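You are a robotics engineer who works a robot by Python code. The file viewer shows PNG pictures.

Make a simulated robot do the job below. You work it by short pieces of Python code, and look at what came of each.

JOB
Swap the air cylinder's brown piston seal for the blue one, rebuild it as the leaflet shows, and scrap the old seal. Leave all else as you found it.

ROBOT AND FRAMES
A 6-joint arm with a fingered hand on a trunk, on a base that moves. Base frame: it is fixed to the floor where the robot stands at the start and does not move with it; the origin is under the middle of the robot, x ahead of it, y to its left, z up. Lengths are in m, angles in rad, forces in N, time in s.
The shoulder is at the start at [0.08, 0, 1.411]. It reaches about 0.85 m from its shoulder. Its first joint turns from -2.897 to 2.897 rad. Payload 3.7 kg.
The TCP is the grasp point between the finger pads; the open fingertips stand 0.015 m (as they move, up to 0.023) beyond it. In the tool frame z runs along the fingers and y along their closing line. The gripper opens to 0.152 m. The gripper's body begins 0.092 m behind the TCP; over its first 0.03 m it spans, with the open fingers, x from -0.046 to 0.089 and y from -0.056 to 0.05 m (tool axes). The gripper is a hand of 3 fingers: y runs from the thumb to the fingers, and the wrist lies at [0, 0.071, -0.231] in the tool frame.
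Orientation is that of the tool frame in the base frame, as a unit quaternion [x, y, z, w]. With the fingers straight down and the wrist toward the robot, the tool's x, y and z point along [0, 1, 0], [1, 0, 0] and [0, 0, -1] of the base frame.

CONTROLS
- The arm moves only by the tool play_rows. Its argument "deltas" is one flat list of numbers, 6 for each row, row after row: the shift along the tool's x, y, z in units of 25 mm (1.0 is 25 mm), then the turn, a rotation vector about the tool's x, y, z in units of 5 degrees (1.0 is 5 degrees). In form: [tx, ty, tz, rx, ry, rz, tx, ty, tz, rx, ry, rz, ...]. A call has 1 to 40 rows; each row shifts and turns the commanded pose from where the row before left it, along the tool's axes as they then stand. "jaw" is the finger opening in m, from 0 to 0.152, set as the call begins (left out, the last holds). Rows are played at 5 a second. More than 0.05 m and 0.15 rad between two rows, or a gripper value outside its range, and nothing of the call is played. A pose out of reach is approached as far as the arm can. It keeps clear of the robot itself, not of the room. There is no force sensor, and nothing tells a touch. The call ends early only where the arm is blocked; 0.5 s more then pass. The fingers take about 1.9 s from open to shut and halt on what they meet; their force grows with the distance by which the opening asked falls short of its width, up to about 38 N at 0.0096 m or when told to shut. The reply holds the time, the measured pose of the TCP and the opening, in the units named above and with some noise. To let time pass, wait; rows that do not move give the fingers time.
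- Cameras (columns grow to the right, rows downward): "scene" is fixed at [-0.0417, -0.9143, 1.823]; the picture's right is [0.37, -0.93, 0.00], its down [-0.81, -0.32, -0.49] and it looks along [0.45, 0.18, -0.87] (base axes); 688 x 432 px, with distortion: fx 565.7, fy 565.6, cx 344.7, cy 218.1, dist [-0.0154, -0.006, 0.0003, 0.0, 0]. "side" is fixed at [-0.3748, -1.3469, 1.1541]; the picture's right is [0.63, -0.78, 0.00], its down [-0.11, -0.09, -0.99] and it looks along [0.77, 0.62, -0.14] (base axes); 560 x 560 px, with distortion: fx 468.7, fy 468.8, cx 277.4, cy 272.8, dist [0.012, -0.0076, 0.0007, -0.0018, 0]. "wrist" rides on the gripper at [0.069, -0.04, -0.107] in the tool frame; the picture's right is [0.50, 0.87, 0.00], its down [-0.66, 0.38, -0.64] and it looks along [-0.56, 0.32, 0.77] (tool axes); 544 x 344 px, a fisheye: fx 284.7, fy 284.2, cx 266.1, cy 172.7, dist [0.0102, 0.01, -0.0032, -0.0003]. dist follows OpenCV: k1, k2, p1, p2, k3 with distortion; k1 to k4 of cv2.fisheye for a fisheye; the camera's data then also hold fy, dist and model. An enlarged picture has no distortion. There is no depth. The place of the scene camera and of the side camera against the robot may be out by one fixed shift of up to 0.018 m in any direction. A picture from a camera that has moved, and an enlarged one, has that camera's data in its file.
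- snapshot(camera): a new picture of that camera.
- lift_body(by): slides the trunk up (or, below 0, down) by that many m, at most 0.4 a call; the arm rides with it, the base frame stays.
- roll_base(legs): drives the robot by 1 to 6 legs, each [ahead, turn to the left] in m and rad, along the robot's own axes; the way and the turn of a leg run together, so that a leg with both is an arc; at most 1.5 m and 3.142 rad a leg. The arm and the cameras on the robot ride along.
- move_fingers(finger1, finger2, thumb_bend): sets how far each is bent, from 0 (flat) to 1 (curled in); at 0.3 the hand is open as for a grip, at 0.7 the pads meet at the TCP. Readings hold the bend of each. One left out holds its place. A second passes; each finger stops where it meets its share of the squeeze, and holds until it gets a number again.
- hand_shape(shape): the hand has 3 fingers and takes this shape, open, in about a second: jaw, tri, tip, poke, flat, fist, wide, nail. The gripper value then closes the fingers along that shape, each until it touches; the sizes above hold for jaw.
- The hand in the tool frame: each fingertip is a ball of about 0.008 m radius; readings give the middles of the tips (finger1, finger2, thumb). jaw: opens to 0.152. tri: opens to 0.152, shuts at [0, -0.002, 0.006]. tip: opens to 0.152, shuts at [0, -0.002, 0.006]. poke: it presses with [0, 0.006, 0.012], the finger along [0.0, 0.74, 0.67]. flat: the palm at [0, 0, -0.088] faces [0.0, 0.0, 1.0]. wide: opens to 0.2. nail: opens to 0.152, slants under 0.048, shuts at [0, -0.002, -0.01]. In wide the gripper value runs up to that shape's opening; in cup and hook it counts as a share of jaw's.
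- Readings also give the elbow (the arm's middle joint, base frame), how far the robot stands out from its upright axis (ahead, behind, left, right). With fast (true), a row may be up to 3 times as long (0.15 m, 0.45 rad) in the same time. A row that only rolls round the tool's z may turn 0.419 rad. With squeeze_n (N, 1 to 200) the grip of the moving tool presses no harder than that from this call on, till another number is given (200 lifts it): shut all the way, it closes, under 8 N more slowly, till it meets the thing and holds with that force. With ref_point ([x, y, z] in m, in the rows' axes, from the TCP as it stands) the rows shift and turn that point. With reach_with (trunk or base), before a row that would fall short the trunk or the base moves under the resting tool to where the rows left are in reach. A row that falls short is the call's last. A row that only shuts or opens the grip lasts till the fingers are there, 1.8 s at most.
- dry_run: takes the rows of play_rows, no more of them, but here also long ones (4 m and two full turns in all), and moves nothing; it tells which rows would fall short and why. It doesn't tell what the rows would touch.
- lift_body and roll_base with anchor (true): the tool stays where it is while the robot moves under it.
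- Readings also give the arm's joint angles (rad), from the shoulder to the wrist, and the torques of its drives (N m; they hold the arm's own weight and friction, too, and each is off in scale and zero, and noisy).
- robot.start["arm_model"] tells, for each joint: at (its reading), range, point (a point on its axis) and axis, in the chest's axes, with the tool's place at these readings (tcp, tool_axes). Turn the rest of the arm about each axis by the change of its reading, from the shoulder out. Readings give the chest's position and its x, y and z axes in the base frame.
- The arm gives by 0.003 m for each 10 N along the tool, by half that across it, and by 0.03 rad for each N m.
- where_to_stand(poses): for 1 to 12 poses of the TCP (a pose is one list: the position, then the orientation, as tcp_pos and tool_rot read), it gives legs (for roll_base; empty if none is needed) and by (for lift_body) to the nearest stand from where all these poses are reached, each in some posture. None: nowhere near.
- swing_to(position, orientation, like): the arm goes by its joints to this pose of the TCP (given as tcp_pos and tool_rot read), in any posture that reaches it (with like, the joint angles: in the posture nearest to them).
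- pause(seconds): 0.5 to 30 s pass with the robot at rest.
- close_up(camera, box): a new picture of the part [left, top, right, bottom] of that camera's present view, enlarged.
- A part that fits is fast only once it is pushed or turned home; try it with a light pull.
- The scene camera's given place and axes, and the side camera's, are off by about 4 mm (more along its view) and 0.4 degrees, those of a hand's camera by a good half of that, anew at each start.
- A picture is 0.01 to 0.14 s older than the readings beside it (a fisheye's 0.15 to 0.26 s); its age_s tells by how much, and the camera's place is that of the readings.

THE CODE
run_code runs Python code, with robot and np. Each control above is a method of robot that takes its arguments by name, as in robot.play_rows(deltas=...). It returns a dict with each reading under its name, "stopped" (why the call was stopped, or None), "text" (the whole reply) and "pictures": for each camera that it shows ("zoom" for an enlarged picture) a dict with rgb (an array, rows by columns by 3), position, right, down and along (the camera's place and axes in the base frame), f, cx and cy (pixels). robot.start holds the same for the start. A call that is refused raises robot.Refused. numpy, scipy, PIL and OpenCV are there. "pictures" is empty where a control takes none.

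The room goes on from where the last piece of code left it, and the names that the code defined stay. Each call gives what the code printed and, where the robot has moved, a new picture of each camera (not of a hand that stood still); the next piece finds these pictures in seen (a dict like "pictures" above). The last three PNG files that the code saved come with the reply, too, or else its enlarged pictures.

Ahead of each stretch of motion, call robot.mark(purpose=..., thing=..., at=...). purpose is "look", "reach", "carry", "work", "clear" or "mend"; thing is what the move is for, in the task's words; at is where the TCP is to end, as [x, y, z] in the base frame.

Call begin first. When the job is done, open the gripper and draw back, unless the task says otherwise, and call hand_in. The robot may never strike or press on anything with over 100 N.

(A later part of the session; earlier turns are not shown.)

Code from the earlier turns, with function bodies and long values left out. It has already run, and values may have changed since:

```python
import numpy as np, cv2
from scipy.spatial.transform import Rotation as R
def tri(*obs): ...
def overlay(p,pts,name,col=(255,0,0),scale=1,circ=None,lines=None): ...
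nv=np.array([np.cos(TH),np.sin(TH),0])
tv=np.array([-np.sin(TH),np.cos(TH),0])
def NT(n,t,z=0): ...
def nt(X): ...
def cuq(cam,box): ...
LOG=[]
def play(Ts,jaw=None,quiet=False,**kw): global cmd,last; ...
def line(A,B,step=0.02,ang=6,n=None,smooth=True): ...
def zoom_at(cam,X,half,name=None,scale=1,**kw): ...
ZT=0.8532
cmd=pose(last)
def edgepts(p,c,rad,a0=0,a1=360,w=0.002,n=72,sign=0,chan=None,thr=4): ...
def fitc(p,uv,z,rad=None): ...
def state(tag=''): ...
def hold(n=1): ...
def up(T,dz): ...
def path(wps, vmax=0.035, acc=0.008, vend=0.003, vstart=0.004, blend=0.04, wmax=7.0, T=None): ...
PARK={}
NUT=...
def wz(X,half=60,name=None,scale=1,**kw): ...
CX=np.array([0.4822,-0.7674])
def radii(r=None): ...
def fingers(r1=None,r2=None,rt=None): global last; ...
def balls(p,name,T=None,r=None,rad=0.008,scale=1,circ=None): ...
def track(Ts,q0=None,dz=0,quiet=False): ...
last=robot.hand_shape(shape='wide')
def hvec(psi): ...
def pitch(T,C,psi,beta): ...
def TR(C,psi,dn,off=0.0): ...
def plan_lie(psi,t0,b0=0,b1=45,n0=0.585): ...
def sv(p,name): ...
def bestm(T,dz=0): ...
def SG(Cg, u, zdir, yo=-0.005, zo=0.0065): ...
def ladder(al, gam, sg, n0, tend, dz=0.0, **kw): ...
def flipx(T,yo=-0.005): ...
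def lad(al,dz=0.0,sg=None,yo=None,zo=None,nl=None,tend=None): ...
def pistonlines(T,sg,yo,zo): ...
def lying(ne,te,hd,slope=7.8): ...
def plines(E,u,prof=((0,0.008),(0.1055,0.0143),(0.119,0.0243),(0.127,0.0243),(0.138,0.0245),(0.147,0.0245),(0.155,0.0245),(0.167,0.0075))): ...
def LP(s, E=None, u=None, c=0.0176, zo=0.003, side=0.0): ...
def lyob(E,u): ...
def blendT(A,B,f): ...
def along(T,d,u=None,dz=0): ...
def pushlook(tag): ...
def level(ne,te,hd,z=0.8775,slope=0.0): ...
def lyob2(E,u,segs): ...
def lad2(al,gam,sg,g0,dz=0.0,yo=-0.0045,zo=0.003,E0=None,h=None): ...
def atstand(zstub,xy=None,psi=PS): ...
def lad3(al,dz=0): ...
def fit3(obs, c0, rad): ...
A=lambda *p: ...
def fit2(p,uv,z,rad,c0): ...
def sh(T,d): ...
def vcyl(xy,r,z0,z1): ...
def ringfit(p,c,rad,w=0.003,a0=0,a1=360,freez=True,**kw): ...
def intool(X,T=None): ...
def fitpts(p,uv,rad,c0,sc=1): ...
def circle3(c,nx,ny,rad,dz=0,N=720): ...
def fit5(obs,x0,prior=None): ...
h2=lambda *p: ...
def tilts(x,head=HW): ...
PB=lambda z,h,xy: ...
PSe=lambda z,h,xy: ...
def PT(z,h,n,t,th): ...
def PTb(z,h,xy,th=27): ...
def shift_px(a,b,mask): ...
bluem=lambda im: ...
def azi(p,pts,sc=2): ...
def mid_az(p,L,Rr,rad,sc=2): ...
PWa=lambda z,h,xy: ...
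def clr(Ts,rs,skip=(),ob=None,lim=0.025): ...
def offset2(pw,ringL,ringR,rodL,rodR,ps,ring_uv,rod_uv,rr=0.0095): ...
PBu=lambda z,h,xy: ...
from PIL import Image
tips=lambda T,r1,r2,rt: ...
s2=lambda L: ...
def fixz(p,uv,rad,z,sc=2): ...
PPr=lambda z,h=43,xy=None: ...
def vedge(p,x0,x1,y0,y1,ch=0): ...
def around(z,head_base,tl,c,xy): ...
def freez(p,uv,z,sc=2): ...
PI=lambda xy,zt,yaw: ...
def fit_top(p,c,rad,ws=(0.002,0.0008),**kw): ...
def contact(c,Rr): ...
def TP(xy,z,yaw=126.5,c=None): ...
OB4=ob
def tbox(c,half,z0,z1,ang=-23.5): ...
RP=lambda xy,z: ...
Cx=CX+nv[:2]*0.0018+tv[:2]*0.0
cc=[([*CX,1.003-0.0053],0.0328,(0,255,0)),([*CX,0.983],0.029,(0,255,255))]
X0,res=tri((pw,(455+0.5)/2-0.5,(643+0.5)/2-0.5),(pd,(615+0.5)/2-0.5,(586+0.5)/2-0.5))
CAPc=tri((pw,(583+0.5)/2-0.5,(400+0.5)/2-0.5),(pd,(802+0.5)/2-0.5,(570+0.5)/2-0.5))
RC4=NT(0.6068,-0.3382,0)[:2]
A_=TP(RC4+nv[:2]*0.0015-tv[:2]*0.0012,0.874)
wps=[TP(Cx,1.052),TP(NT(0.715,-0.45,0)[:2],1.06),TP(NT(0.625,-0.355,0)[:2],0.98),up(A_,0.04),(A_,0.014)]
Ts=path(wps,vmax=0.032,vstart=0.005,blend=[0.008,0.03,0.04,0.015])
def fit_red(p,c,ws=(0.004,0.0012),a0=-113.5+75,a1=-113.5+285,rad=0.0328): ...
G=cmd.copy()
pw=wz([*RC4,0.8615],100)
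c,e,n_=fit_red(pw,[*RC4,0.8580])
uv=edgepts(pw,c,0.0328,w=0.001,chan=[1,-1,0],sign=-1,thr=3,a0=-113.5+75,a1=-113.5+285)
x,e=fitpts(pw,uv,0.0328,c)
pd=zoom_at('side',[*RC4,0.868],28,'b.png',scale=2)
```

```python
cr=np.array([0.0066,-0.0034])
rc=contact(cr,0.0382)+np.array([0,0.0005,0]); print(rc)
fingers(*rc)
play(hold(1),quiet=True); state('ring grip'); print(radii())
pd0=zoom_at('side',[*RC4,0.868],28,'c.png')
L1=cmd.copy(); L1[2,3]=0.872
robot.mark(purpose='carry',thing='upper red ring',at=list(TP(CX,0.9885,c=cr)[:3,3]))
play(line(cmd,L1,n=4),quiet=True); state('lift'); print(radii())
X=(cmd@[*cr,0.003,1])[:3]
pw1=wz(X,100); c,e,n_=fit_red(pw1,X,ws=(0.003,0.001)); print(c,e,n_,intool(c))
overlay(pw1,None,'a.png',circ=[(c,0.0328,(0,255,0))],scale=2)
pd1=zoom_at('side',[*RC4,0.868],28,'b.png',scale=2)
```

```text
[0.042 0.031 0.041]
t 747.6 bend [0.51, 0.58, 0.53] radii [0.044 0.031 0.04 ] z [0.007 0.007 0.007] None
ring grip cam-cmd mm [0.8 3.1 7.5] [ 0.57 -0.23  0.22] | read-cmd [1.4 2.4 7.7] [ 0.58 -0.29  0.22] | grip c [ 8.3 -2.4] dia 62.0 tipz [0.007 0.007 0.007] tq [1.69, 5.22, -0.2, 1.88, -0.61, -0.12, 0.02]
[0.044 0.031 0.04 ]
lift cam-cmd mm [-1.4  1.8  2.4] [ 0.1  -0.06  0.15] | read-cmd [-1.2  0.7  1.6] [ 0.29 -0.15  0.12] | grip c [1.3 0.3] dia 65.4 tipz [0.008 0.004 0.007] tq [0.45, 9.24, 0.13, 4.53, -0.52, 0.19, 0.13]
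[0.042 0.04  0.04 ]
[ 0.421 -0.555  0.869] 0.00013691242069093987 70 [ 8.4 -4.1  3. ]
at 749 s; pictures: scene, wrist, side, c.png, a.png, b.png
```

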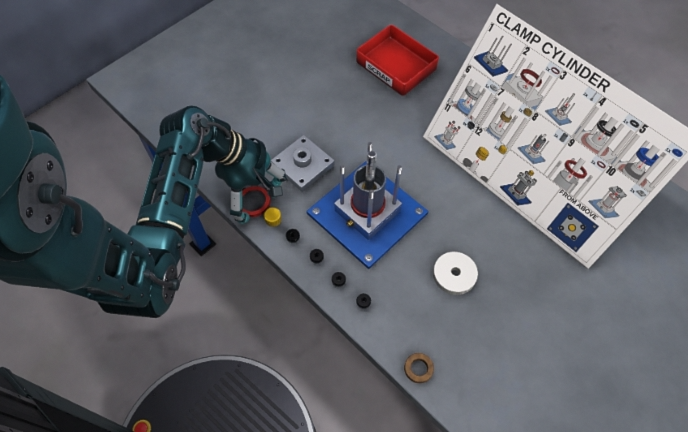

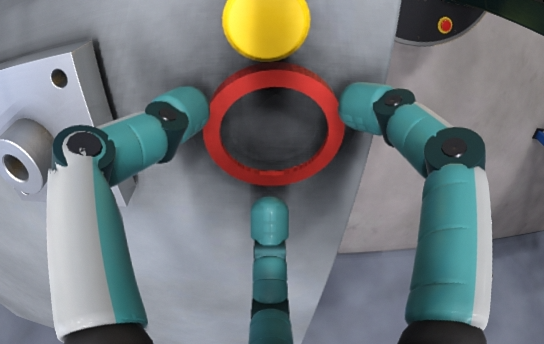

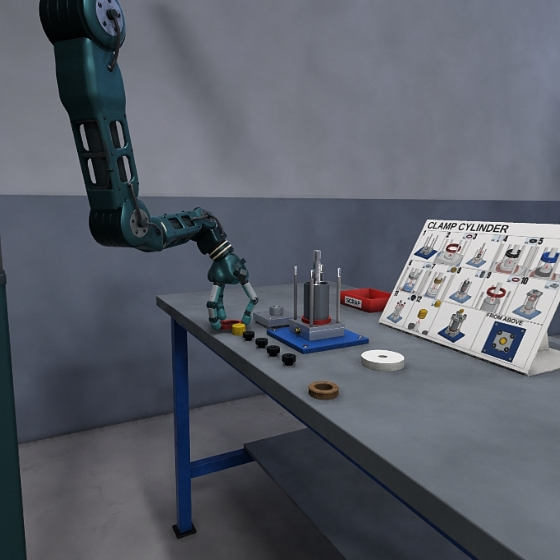

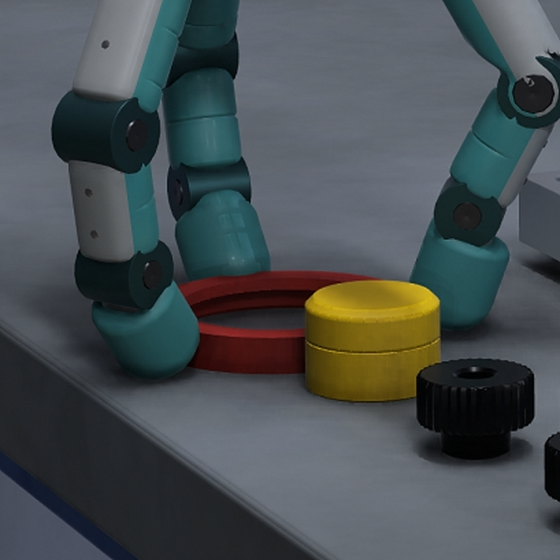

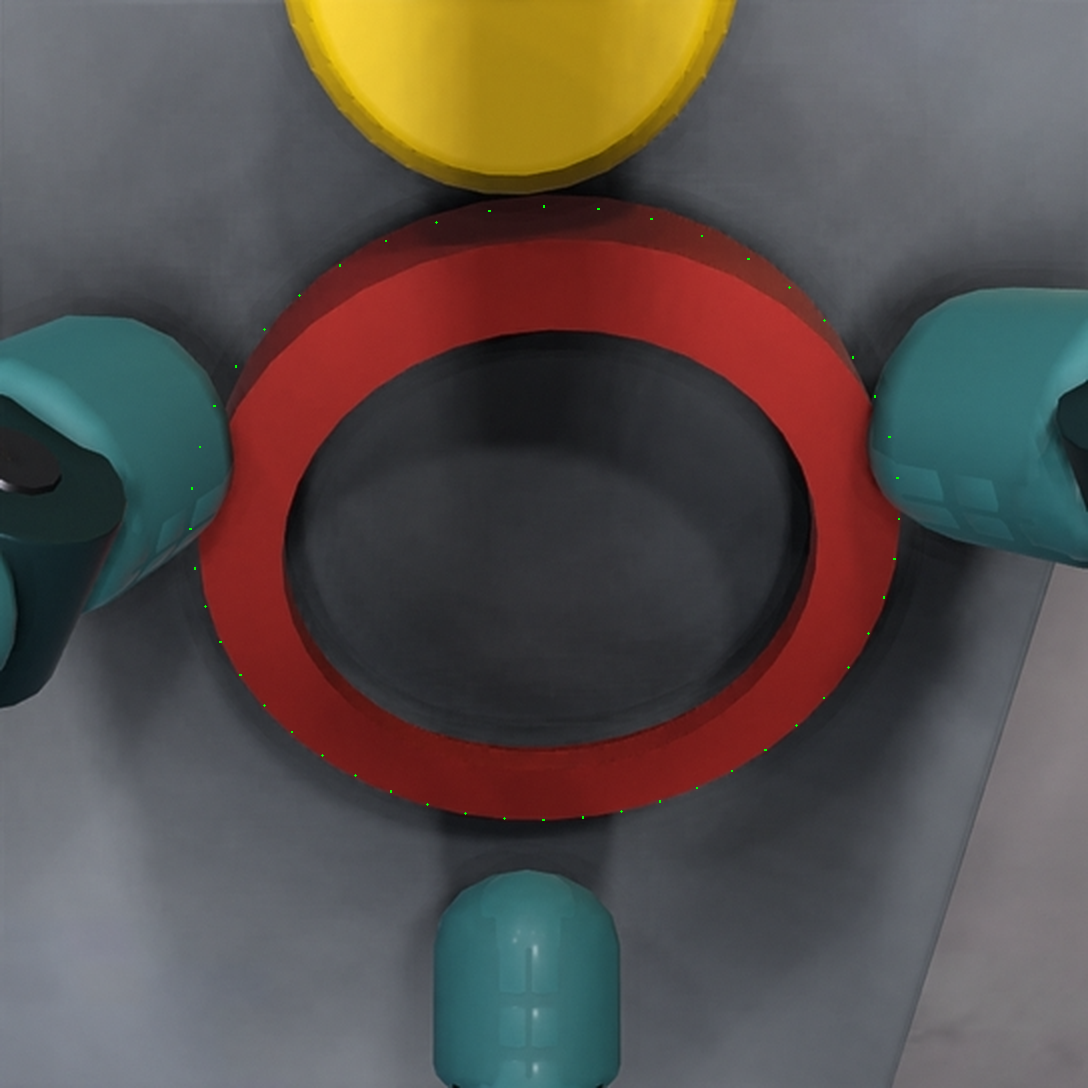

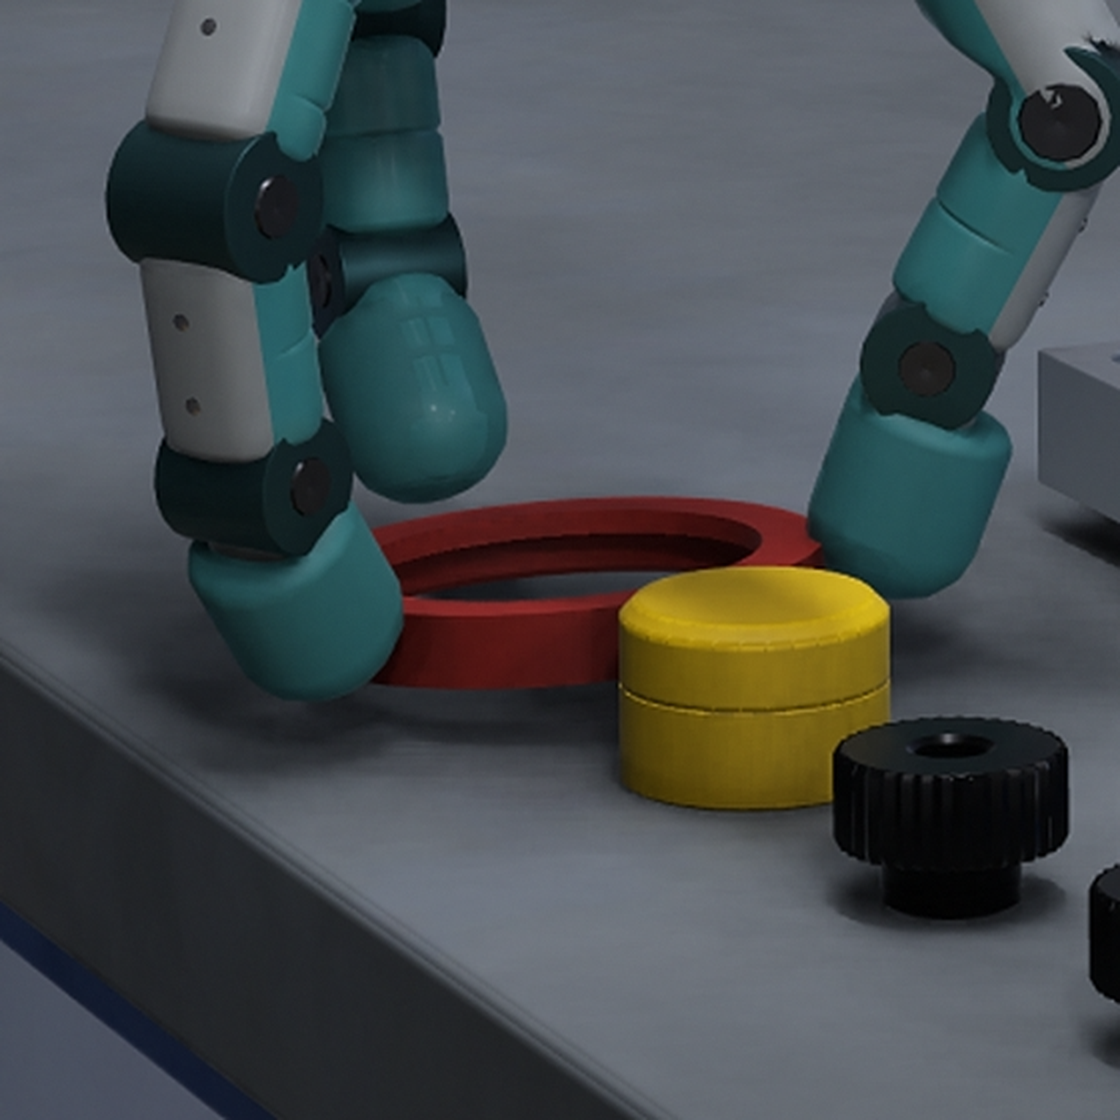

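```python
for r in LOG[-4:]: print(r['time_s'],r['bend'],r['fingertips'],r['gripper_width'],r['stopped'])
print(LOG[-1]['text'])
print(LOG[-3]['text'][:400])
s_=robot.snapshot(camera='wrist'); print({k:v for k,v in s_.items() if k not in ('pictures',)})
pd2=zoom_at('side',[*RC4,0.868],28,'b.png')
```

```text
746.7 [0.48, 0.54, 0.48] [[0.0432, 0.0248, 0.0055], [-0.033, 0.0189, 0.0058], [0.0003, -0.0499, 0.0061]] 0.0713 None
747.6 [0.51, 0.58, 0.53] [[0.0382, 0.0227, 0.007], [-0.0271, 0.014, 0.0072], [-0.0003, -0.0404, 0.0067]] 0.059 None
747.9 [0.51, 0.58, 0.53] [[0.0382, 0.0227, 0.007], [-0.0271, 0.014, 0.0072], [-0.0003, -0.0404, 0.0067]] 0.059 None
749.2 [0.51, 0.54, 0.54] [[0.0367, 0.0204, 0.0079], [-0.0345, 0.0196, 0.0042], [-0.0003, -0.0404, 0.0067]] 0.0568 None
time_s: 749.2
tcp_pos: [0.4243, -0.5457, 0.8736]
tool_rot: [-0.314, 0.949, 0.002, 0.002]
gripper_width: 0.0568
shape: fingers
bend: [0.51, 0.54, 0.54]
fingertips: [[0.0367, 0.0204, 0.0079], [-0.0345, 0.0196, 0.0042], [-0.0003, -0.0404, 0.0067]]
joint angles: [-0.607, 0.084, 0.0, 1.573, -0.651, -1.403, -1.909]
joint torques: [0.45, 9.24, 0.13, 4.53, -0.52, 0.19, 0.13]
elbow: [0.1301, -0.5593, 1.1167]
joints allow a turn about the tool's z of: [1.047, -0.873]
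trunk travel left (down, up): [-0.816, 0.024]
robot x, y, heading: [-0.0066, -0.5502, -0.338]
stands out: [0.478, 0.268, 0.304, 0.304]
chest position: [-0.0072, -0.5515, 1.4562]
chest axes: [[0.9437, -0.3308, -0.0002], [0.3308, 0.9437, -0.0001], [0.0002, 0.0, 1.0]]
time_s: 747.6
tcp_pos: [0.4269, -0.544, 0.8676]
tool_rot: [-0.315, 0.949, 0.004, 0.005]
gripper_width: 0.059
shape: fingers
bend: [0.51, 0.58, 0.53]
fingertips: [[0.0382, 0.0227, 0.007], [-0.0271, 0.014, 0.0072], [-0.0003, -0.0404, 0.0067]]
joint angles: [-0.602, 0.091, 0.0, 1.531, -0.648, -1.368, -1.89]
joint torques: [2.09, 5.58, -0.11, 2.27, -0.59, -0.17, 0.01]
elbow: [0.1311, -0.5558, 1.1195]

{'stopped': None, 'text': 'taken', 'taken': ''}
at 749 s; pictures: b.png
```

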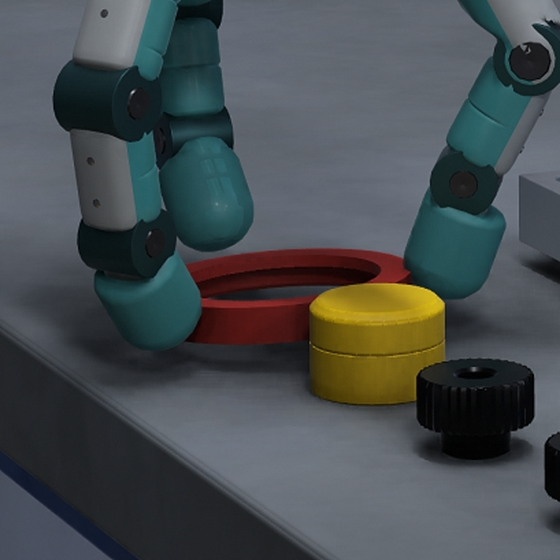

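```python
def tilt_about(T,pt,axis,deg):
    Rm=R.from_rotvec(np.radians(deg)*np.array(axis,float)).as_matrix(); U=T.copy(); U[:3,:3]=Rm@T[:3,:3]; U[:3,3]=Rm@(T[:3,3]-pt)+pt; return U
G=cmd.copy(); G[2,3]=0.8638
mid=(G@[0.018,-0.010,0.007,1])[:3]
n3=np.r_[nv[:2],0]
G=tilt_about(G,mid,n3,-1.2)
print([np.round((G@np.r_[f,1])[:3],4) for f in ([0.0367,0.0204,0.0073],[-0.027,0.0155,0.006],[0,-0.0404,0.0073])])
robot.mark(purpose='mend',thing='third finger on the red ring',at=list(G[:3,3]))
play(line(cmd,G,n=3),quiet=True); state('touch'); print(radii())
fingers(r2=0.0298)
state('closed')
pd0=zoom_at('side',[*RC4,0.868],28,'c.png',scale=2)
X=(cmd@[*cr,0.003,1])[:3]
pw0=wz(X,100,'a.png',scale=2)
```

```text
[array([ 0.384, -0.552,  0.857]), array([ 0.438, -0.518,  0.857]), array([ 0.45 , -0.579,  0.857])]
touch cam-cmd mm [-1.1  2.3  3.5] [ 0.25 -0.23  0.12] | read-cmd [-1.   0.2  3.2] [ 0.45 -0.33  0.12] | grip c [ 4.1 -1.4] dia 62.4 tipz [0.008 0.007 0.007] tq [0.82, 8.43, -0.29, 3.45, -0.24, 0.24, 0.32]
[0.042 0.035 0.04 ]
t 751.2 bend [0.51, 0.58, 0.53] radii [0.042 0.031 0.04 ] z [0.008 0.005 0.006] None
closed cam-cmd mm [-0.3  0.7  3.6] [ 0.27 -0.19  0.01] | read-cmd [1.7 1.5 4.3] [ 0.45 -0.33  0.12] | grip c [ 6.8 -2.9] dia 59.9 tipz [0.008 0.005 0.006] tq [0.69, 7.29, -0.23, 3.47, -0.3, 0.03, 0.3]
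at 751 s; pictures: scene, wrist, side, c.png, a.png
```

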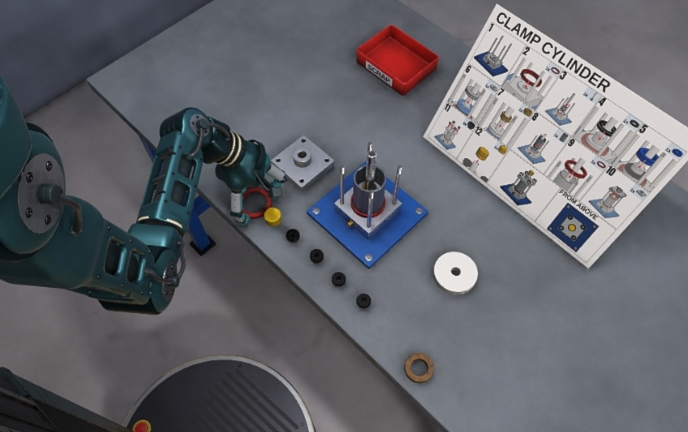

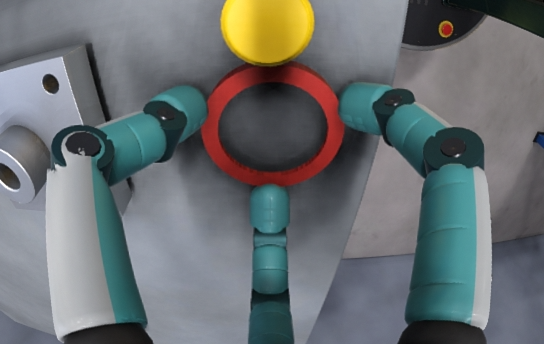

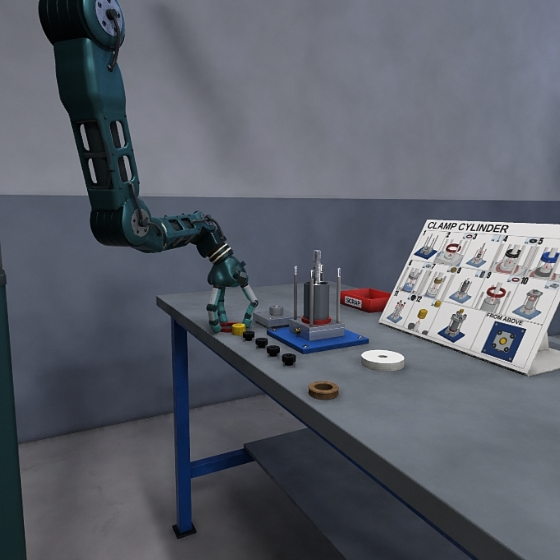

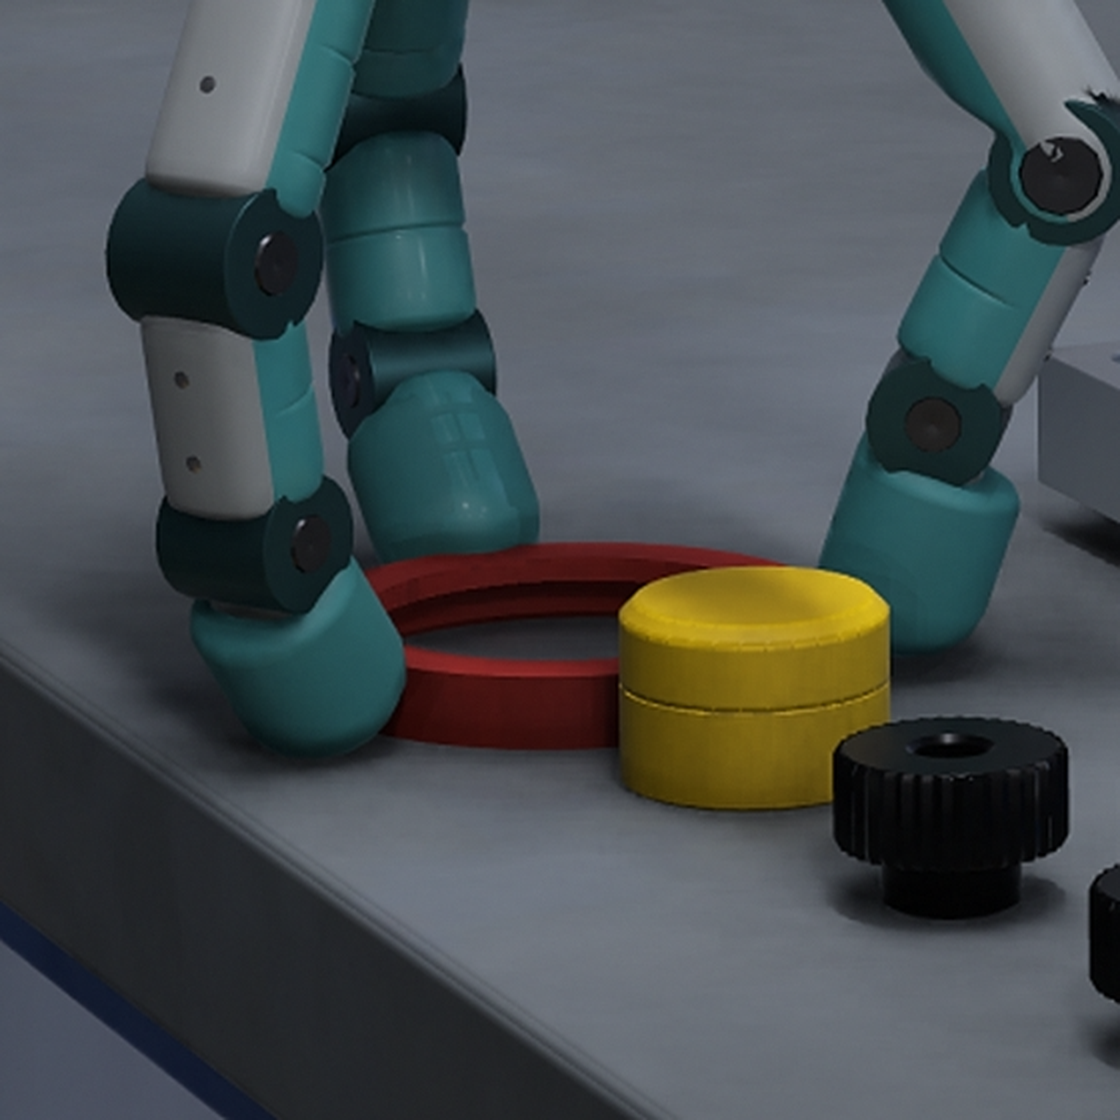

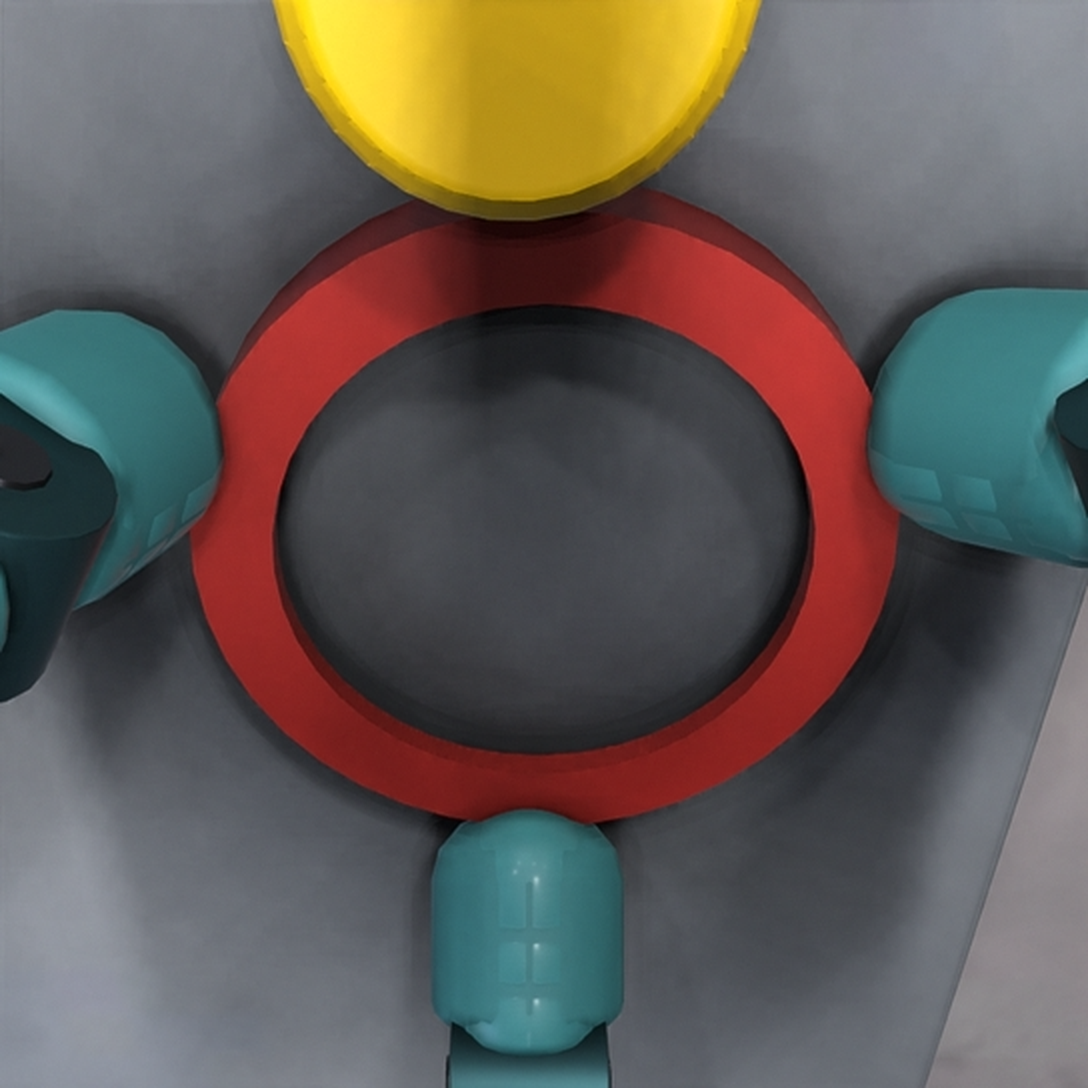

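```python
L1=up(cmd,0.010)
robot.mark(purpose='carry',thing='upper red ring',at=list(TP(CX,0.9885,c=cr)[:3,3]))
play(line(cmd,L1,n=3),quiet=True); state('lift'); print(radii(),last['time_s'])
X=(cmd@[*cr,0.003,1])[:3]
box=[170,35,380,215]
w1=cuq('wrist',box); pd1=zoom_at('side',[*RC4,0.868],28,'b.png')
play(up(cmd,0.001) is None or line(cmd,up(cmd,0.005),n=4),quiet=True); state('lift'); print(radii(),last['time_s'])
w2=cuq('wrist',box); pd2=zoom_at('side',[*RC4,0.868],28,'c.png')
def redmask(p):
    g=p['rgb'].astype(float); return np.clip(((g[...,0]-g[...,1])/(g[...,0]+g[...,1]+8)-0.2)/0.15,0,1)
m1,m2=redmask(w1),redmask(w2)
Image.fromarray((np.stack([m1,m2,m2],2)*255).astype(np.uint8)).save('a.png')
yy,xx=np.mgrid[:m1.shape[0],:m1.shape[1]]
for m_ in (m1,m2): print(m_.sum().round(),(m_*xx).sum()/m_.sum(),(m_*yy).sum()/m_.sum())
```

```text
lift cam-cmd mm [-1.8  1.6  2.2] [ 0.32 -0.38 -0.03] | read-cmd [-1.   0.8  1.6] [ 0.38 -0.48  0.12] | grip c [ 4.4 -1.8] dia 61.4 tipz [0.008 0.008 0.006] tq [1.07, 9.34, 0.17, 4.02, -0.49, 0.29, 0.15]
[0.041 0.034 0.04 ] 752.3
lift cam-cmd mm [0.2 2.3 1.4] [ 0.21 -0.38  0.13] | read-cmd [0.6 2.7 3.3] [ 0.38 -0.48  0.12] | grip c [ 5.5 -3. ] dia 59.3 tipz [0.009 0.006 0.006] tq [1.21, 9.13, -0.35, 4.96, -0.51, 0.13, 0.06]
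[0.041 0.031 0.04 ] 753.5
36840.0 259.3512480675472 271.46044311226956
36094.0 254.07281166115746 268.1731884750329
at 754 s; pictures: scene, wrist, side, b.png, c.png, a.png
```

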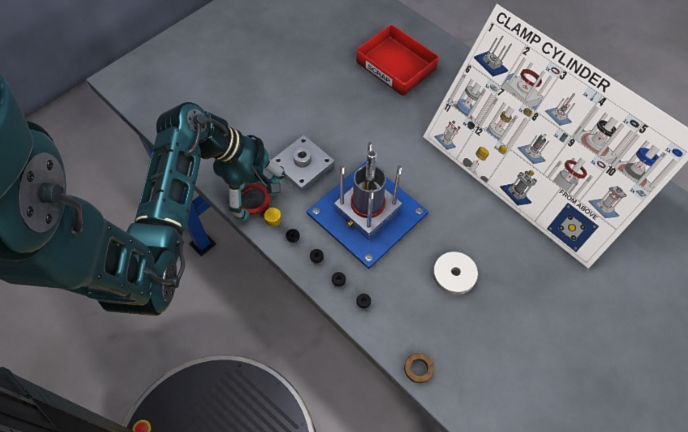

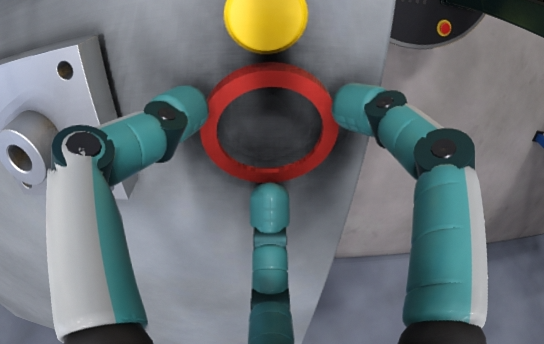

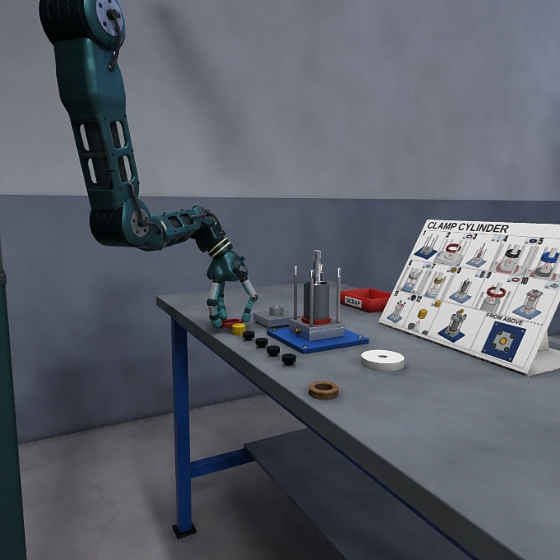

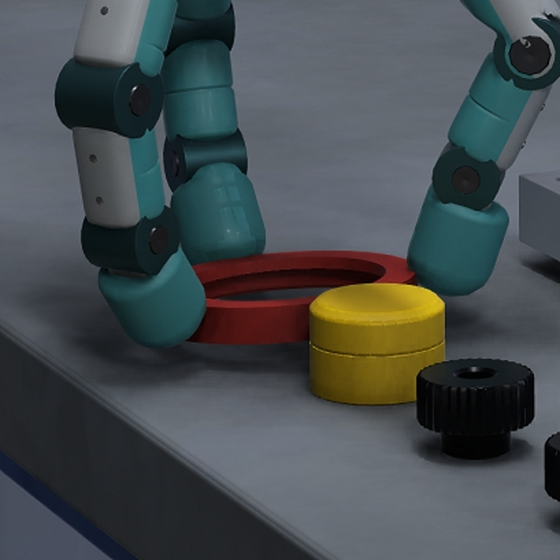

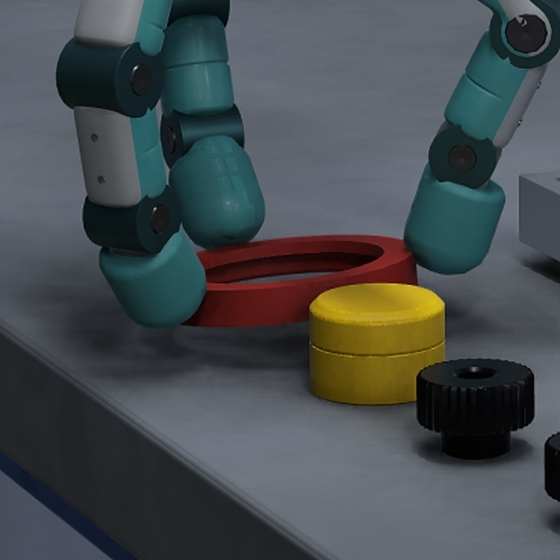

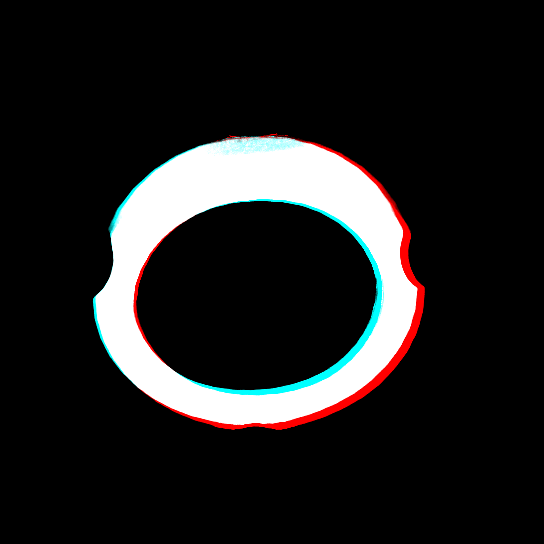

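```python
G0_=L1.copy()   # last pose before the extra 5 mm
base_=tilt_about(up(L1,-0.010),mid,n3,1.2)   # level again, at the touch pose
D1=base_.copy(); D1[2,3]=0.8675
robot.mark(purpose='mend',thing='grip on the red ring',at=list(base_[:3,3]))
play(line(cmd,D1,n=3),quiet=True)
fingers(r1=0.0455,r2=0.0345,rt=0.0450)
D2=base_.copy(); D2[2,3]=0.8618
play(line(cmd,D2,n=2),quiet=True); state('on table'); print(radii())
X=(cmd@[*cr,0.003,1])[:3]
pw0=wz(X,100,'a.png')
pd0=zoom_at('side',[*RC4,0.868],28,'b.png')
```

```text
t 755.7 bend [0.51, 0.55, 0.5] radii [0.044 0.036 0.047] z [0.007 0.007 0.006] None
on table cam-cmd mm [-0.5  2.6  3.6] [-0.12 -0.14  0.1 ] | read-cmd [0.6 2.2 4.4] [-0.15 -0.29  0.12] | grip c [ 7.  -4.5] dia 69.3 tipz [0.006 0.006 0.006] tq [1.14, 7.33, -0.12, 4.46, -0.42, 0.24, 0.19]
[0.046 0.034 0.047]
at 757 s; pictures: scene, wrist, side, a.png, b.png
```

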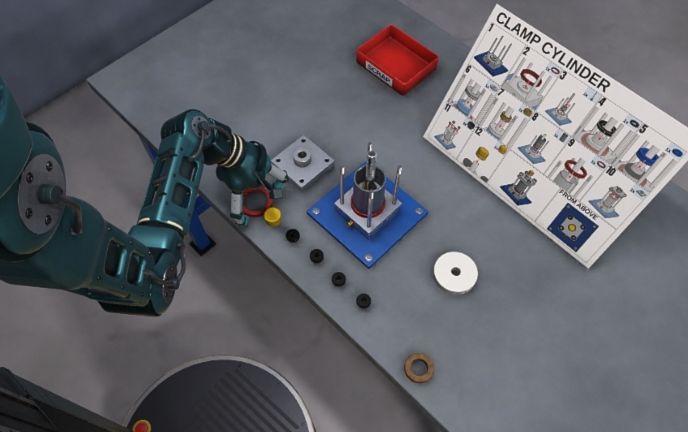

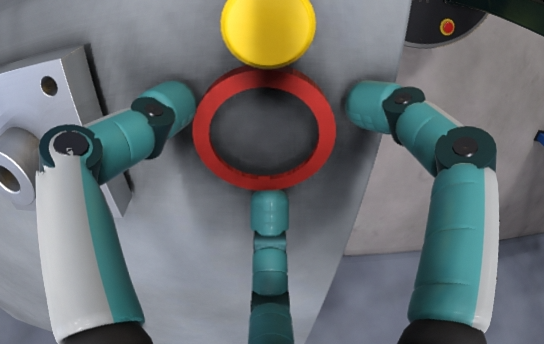

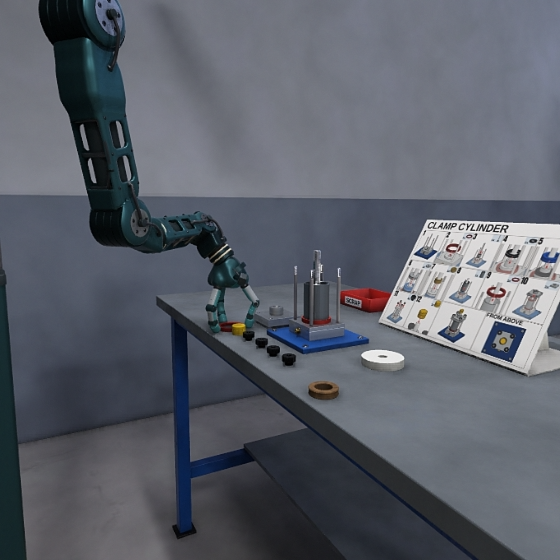

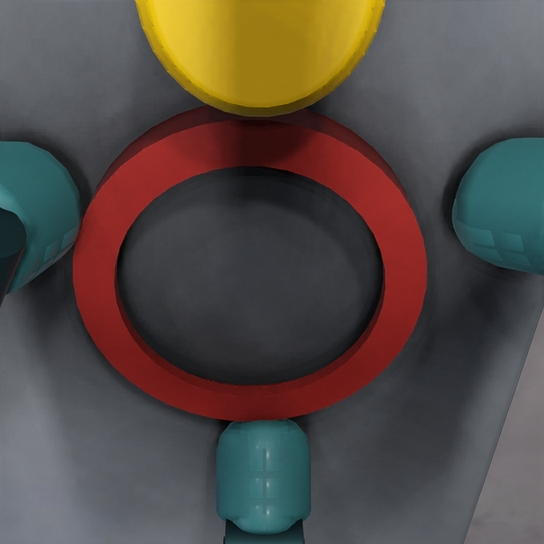

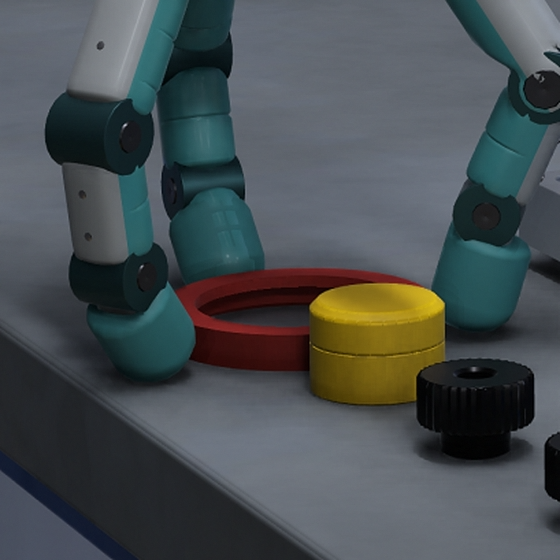

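```python
play(hold(1),jaw=0,squeeze_n=5,quiet=True); state('ring grip'); print(radii(),last['time_s'],last['fingertips'],last['shape'])
X=(cmd@[*cr,0.003,1])[:3]
pw0=wz(X,100,'a.png')
pd0=zoom_at('side',[*RC4,0.868],28,'b.png')
```

```text
ring grip cam-cmd mm [-0.6  1.8  4. ] [-0.02 -0.24  0.05] | read-cmd [0.6 2.3 4.7] [ 0.11 -0.33  0.12] | grip c [ 5.2 -4. ] dia 65.7 tipz [0.006 0.006 0.006] tq [1.54, 7.93, -0.09, 3.73, -0.36, 0.55, 0.18]
[0.043 0.034 0.045] 757.5 [[0.0377, 0.0208, 0.006], [-0.03, 0.0168, 0.0058], [-0.0002, -0.0445, 0.0065]] wide
at 757 s; pictures: scene, wrist, side, a.png, b.png
```

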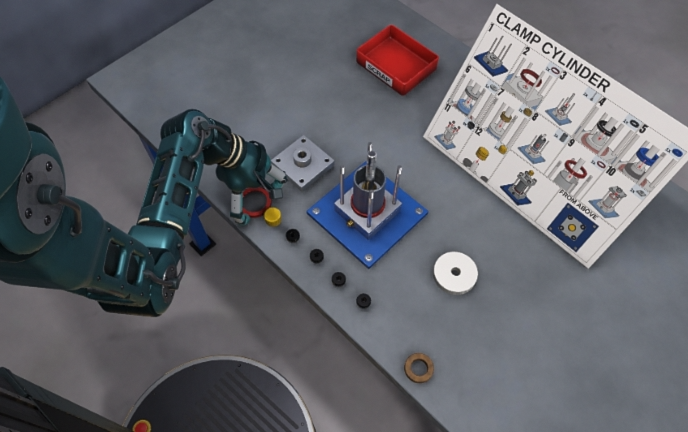

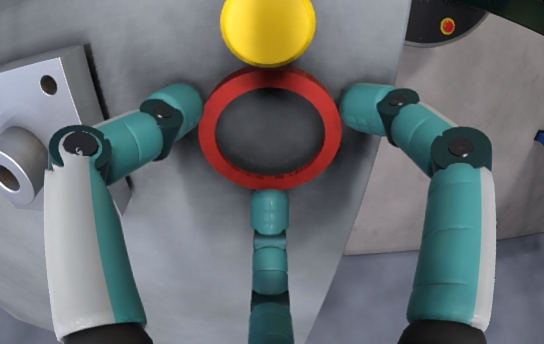

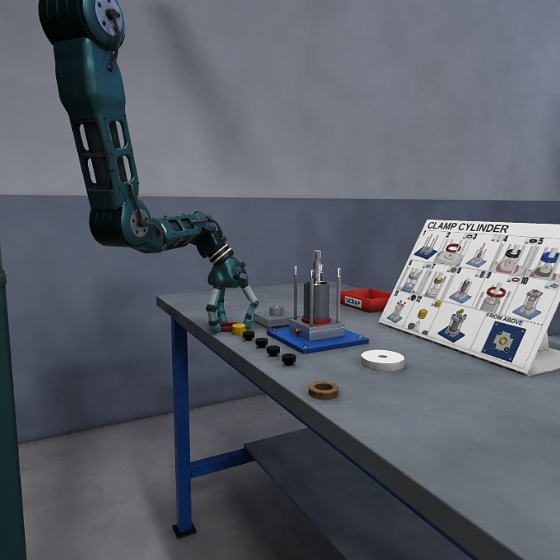

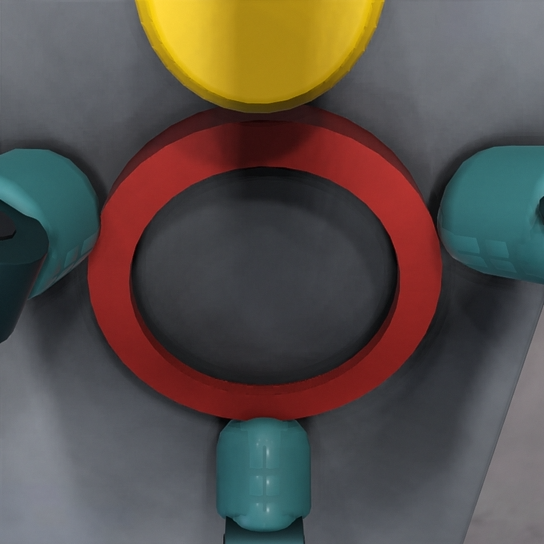

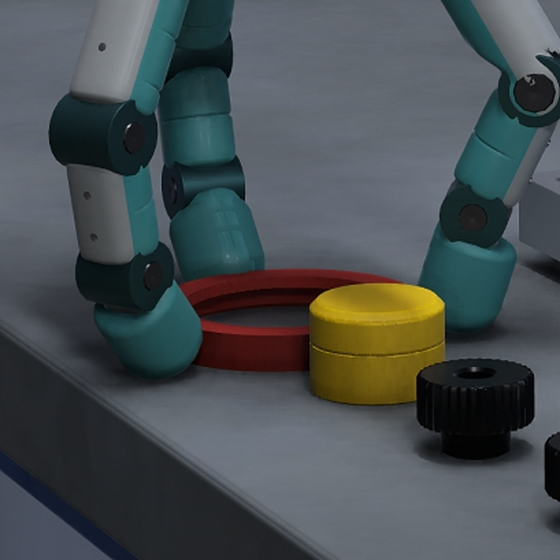

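```python
play(hold(3),quiet=True); print(radii(),last['time_s'],last['fingertips'])
L1=cmd.copy(); L1[2,3]=0.8725
robot.mark(purpose='carry',thing='upper red ring',at=list(TP(CX,0.9885,c=cr)[:3,3]))
play(line(cmd,L1,n=4),quiet=True); state('lift'); print(radii(),last['time_s'],last['fingertips'])
w1=cuq('wrist',box); pd1=zoom_at('side',[*RC4,0.868],28,'b.png')
play(line(cmd,up(cmd,0.005),n=4),quiet=True); state('lift'); print(radii(),last['time_s'],last['fingertips'])
w2=cuq('wrist',box); pd2=zoom_at('side',[*RC4,0.868],28,'c.png')
m1,m2=redmask(w1),redmask(w2)
Image.fromarray((np.stack([m1,m2,m2],2)*255).astype(np.uint8)).save('a.png')
for m_ in (m1,m2): print(m_.sum().round(),(m_*xx).sum()/m_.sum(),(m_*yy).sum()/m_.sum())
```

```text
[0.04  0.033 0.043] 758.3 [[0.0348, 0.0201, 0.0053], [-0.0286, 0.0167, 0.006], [-0.0006, -0.043, 0.0064]]
lift cam-cmd mm [-1.2  1.6  1.7] [-0.07 -0.35  0.1 ] | read-cmd [-0.7 -0.5  2.4] [-0.   -0.36  0.12] | grip c [ 4.3 -3.7] dia 61.4 tipz [0.005 0.006 0.006] tq [0.62, 8.81, 0.02, 4.77, -0.48, 0.06, -0.03]
[0.04  0.033 0.042] 759.4 [[0.0348, 0.0201, 0.0053], [-0.0286, 0.0167, 0.006], [-0.0001, -0.0422, 0.0063]]
lift cam-cmd mm [-1.6  1.3  1.6] [-0.14 -0.29  0.07] | read-cmd [0.2 1.2 2.5] [-0.04 -0.25  0.12] | grip c [ 4.3 -4.3] dia 62.1 tipz [0.005 0.006 0.006] tq [0.94, 9.41, -0.37, 4.39, -0.5, 0.17, 0.11]
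[0.04  0.033 0.043] 760.7 [[0.0348, 0.0201, 0.0053], [-0.0286, 0.0167, 0.006], [0.0001, -0.0431, 0.0064]]
37914.0 253.021204341443 280.679618504833
38379.0 252.79852938106694 278.11344470588693
at 761 s; pictures: scene, wrist, side, b.png, c.png, a.png
```

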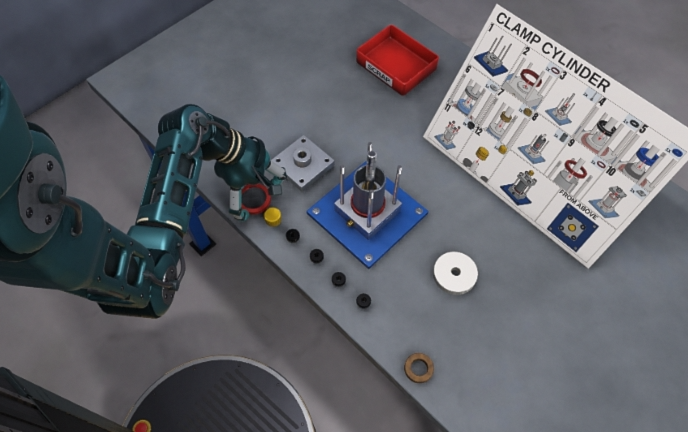

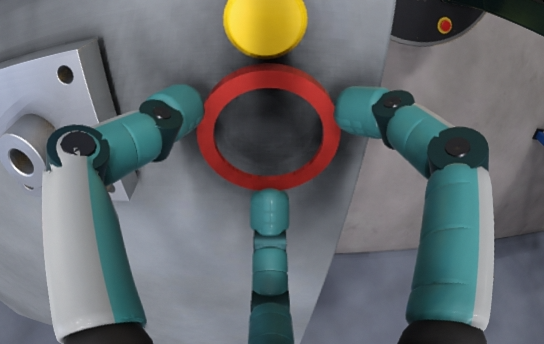

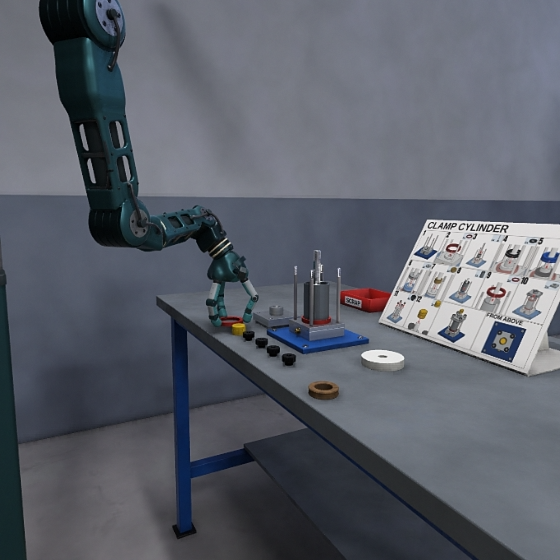

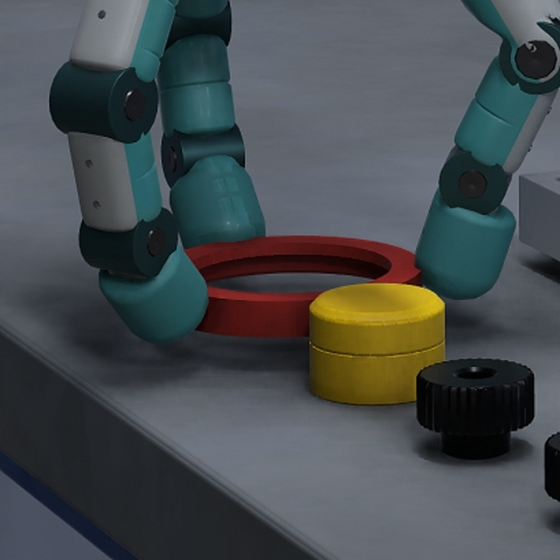

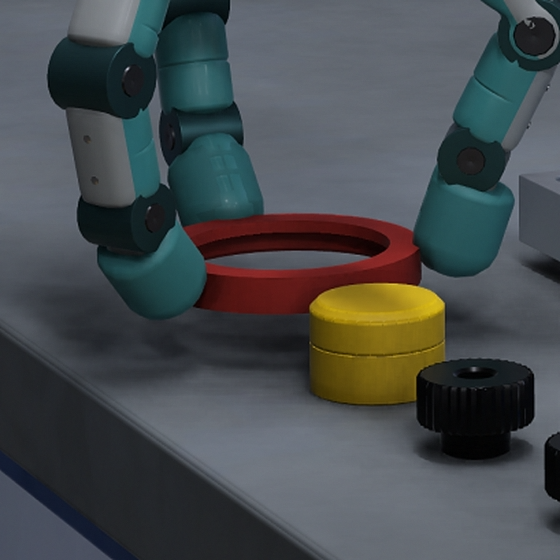

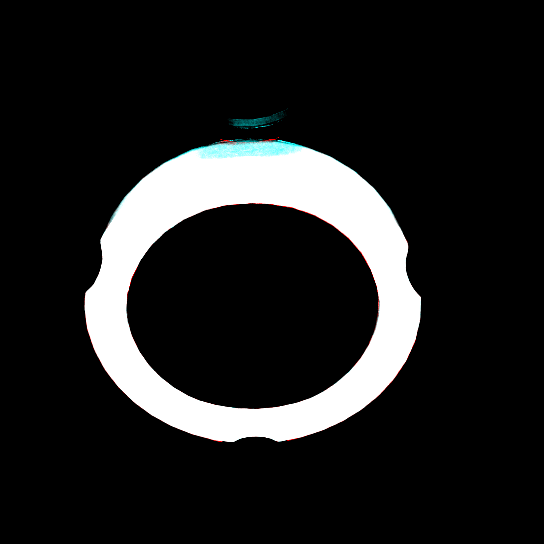

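```python
X=(cmd@[0.0045,-0.004,0.003,1])[:3]
pw=wz(X,100); c,e,n_=fit_red(pw,X,ws=(0.003,0.001)); print(intool(c),e)
cr=np.array([0.0048,-0.0043])
for y in (124.5,125.5,126.5,127.5,128.5): print(y,end=' '); clr([TP(CX,0.990,y,cr)],(0.040,0.033,0.043),ob=OB4,skip=('ring',),lim=0.008)
```

```text
[ 4.  -3.9  3. ] 0.0002388506934695861
124.5 studR 0.1@0(ft.1)  tubec 1.5@0(f1.2)  studF 4.7@0(f1.1)
125.5 studR 1.0@0(ft.1)  tubec 1.5@0(f1.2)  studF 3.8@0(f1.1)
126.5 tubec 1.5@0(f1.2)  studR 1.8@0(ft.1)  studF 3.0@0(f1.1)
127.5 tubec 1.5@0(f1.2)  studF 2.1@0(f1.1)  studR 2.7@0(ft.1)
128.5 studF 1.2@0(f1.1)  tubec 1.5@0(f1.2)  studR 3.5@0(ft.1)
at 761 s; pictures: 1758_zoom.png
```

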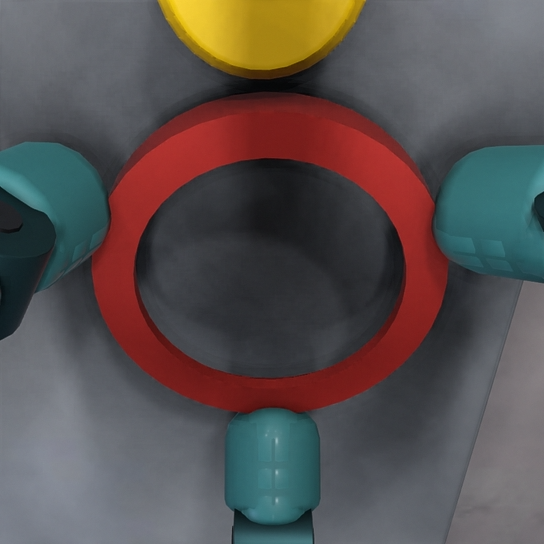

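```python
cr=np.array([0.0044,-0.0041])
RP=lambda xy,z: TP(xy,z,127.2,cr)
Cx=CX+nv[:2]*0.0024-tv[:2]*0.0008
c0=(cmd@np.r_[cr,0,1])[:2]
E=RP(Cx,1.001)
wps=[(RP(c0,0.92),0.016),RP(NT(0.68,-0.385,0)[:2],1.04),RP(NT(0.73,-0.45,0)[:2],1.085),(RP(Cx,1.087),0.022),(RP(Cx,1.03),0.016),(E,0.008)]
Ts=path(wps,vmax=0.030,vstart=0.005,acc=0.005,blend=[0.03,0.03,0.03,0.012,0.01])
assert track(Ts)>0.03
assert clr(Ts,(0.040,0.033,0.043),ob=OB4,skip=('ring',))>0.002
for T in Ts[5:]:
    Xd=(T@[*cr,0.0125,1])[:3]; r_=np.linalg.norm(Xd[:2]-CX); dm=min(np.linalg.norm(Xd[:2]-NUT[k][:2]) for k in 'FRBL')-0.004-0.0328
    assert Xd[2]>1.066 or r_<0.008 or r_>0.052,(nt(Xd),r_)
    assert Xd[2]>1.028 or dm>0.008,(nt(Xd),dm)
robot.mark(purpose='carry',thing='upper red ring',at=list(RP(Cx,0.990)[:3,3]))
play(Ts,quiet=True); state('over tube'); print(radii())
cc=[([*CX,1.001-0.0035],0.0328,(0,255,0)),([*CX,0.983],0.029,(0,255,255))]
pd=zoom_at('side',[*CX,0.99],24,'c.png',circ=cc,scale=2)
pw=wz([*CX,0.992],100,'a.png',circ=[([*Cx,1.001-0.0035],0.0328,(0,255,0)),([*Cx,0.983],0.029,(0,255,255))],scale=2)
ps=zoom_at('scene',[*CX,0.99],28,'b.png',circ=cc)
```

```text
rows 24 min margin 0.25 @11 max jump 0.08 min |q6| 1.43 end q [-0.004  0.343  0.     1.69  -0.369 -1.433 -2.615]
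studF 0.3@23(f1.1)  studR 3.3@23(ft.1)  tubec 6.3@23(f1.2)  table 17.5@0(f1.2)  rodc 20.8@17(f1.2)  studB 22.6@21(f2.2)  studL 23.4@21(f2.2)
Traceback (most recent call last):
  File "code294", line 9, in <module>
    assert clr(Ts,(0.040,0.033,0.043),ob=OB4,skip=('ring',))>0.002
           ^^^^^^^^^^^^^^^^^^^^^^^^^^^^^^^^^^^^^^^^^^^^^^^^^^^^^^^
AssertionError
at 761 s; pictures: none, as the robot has not moved
```

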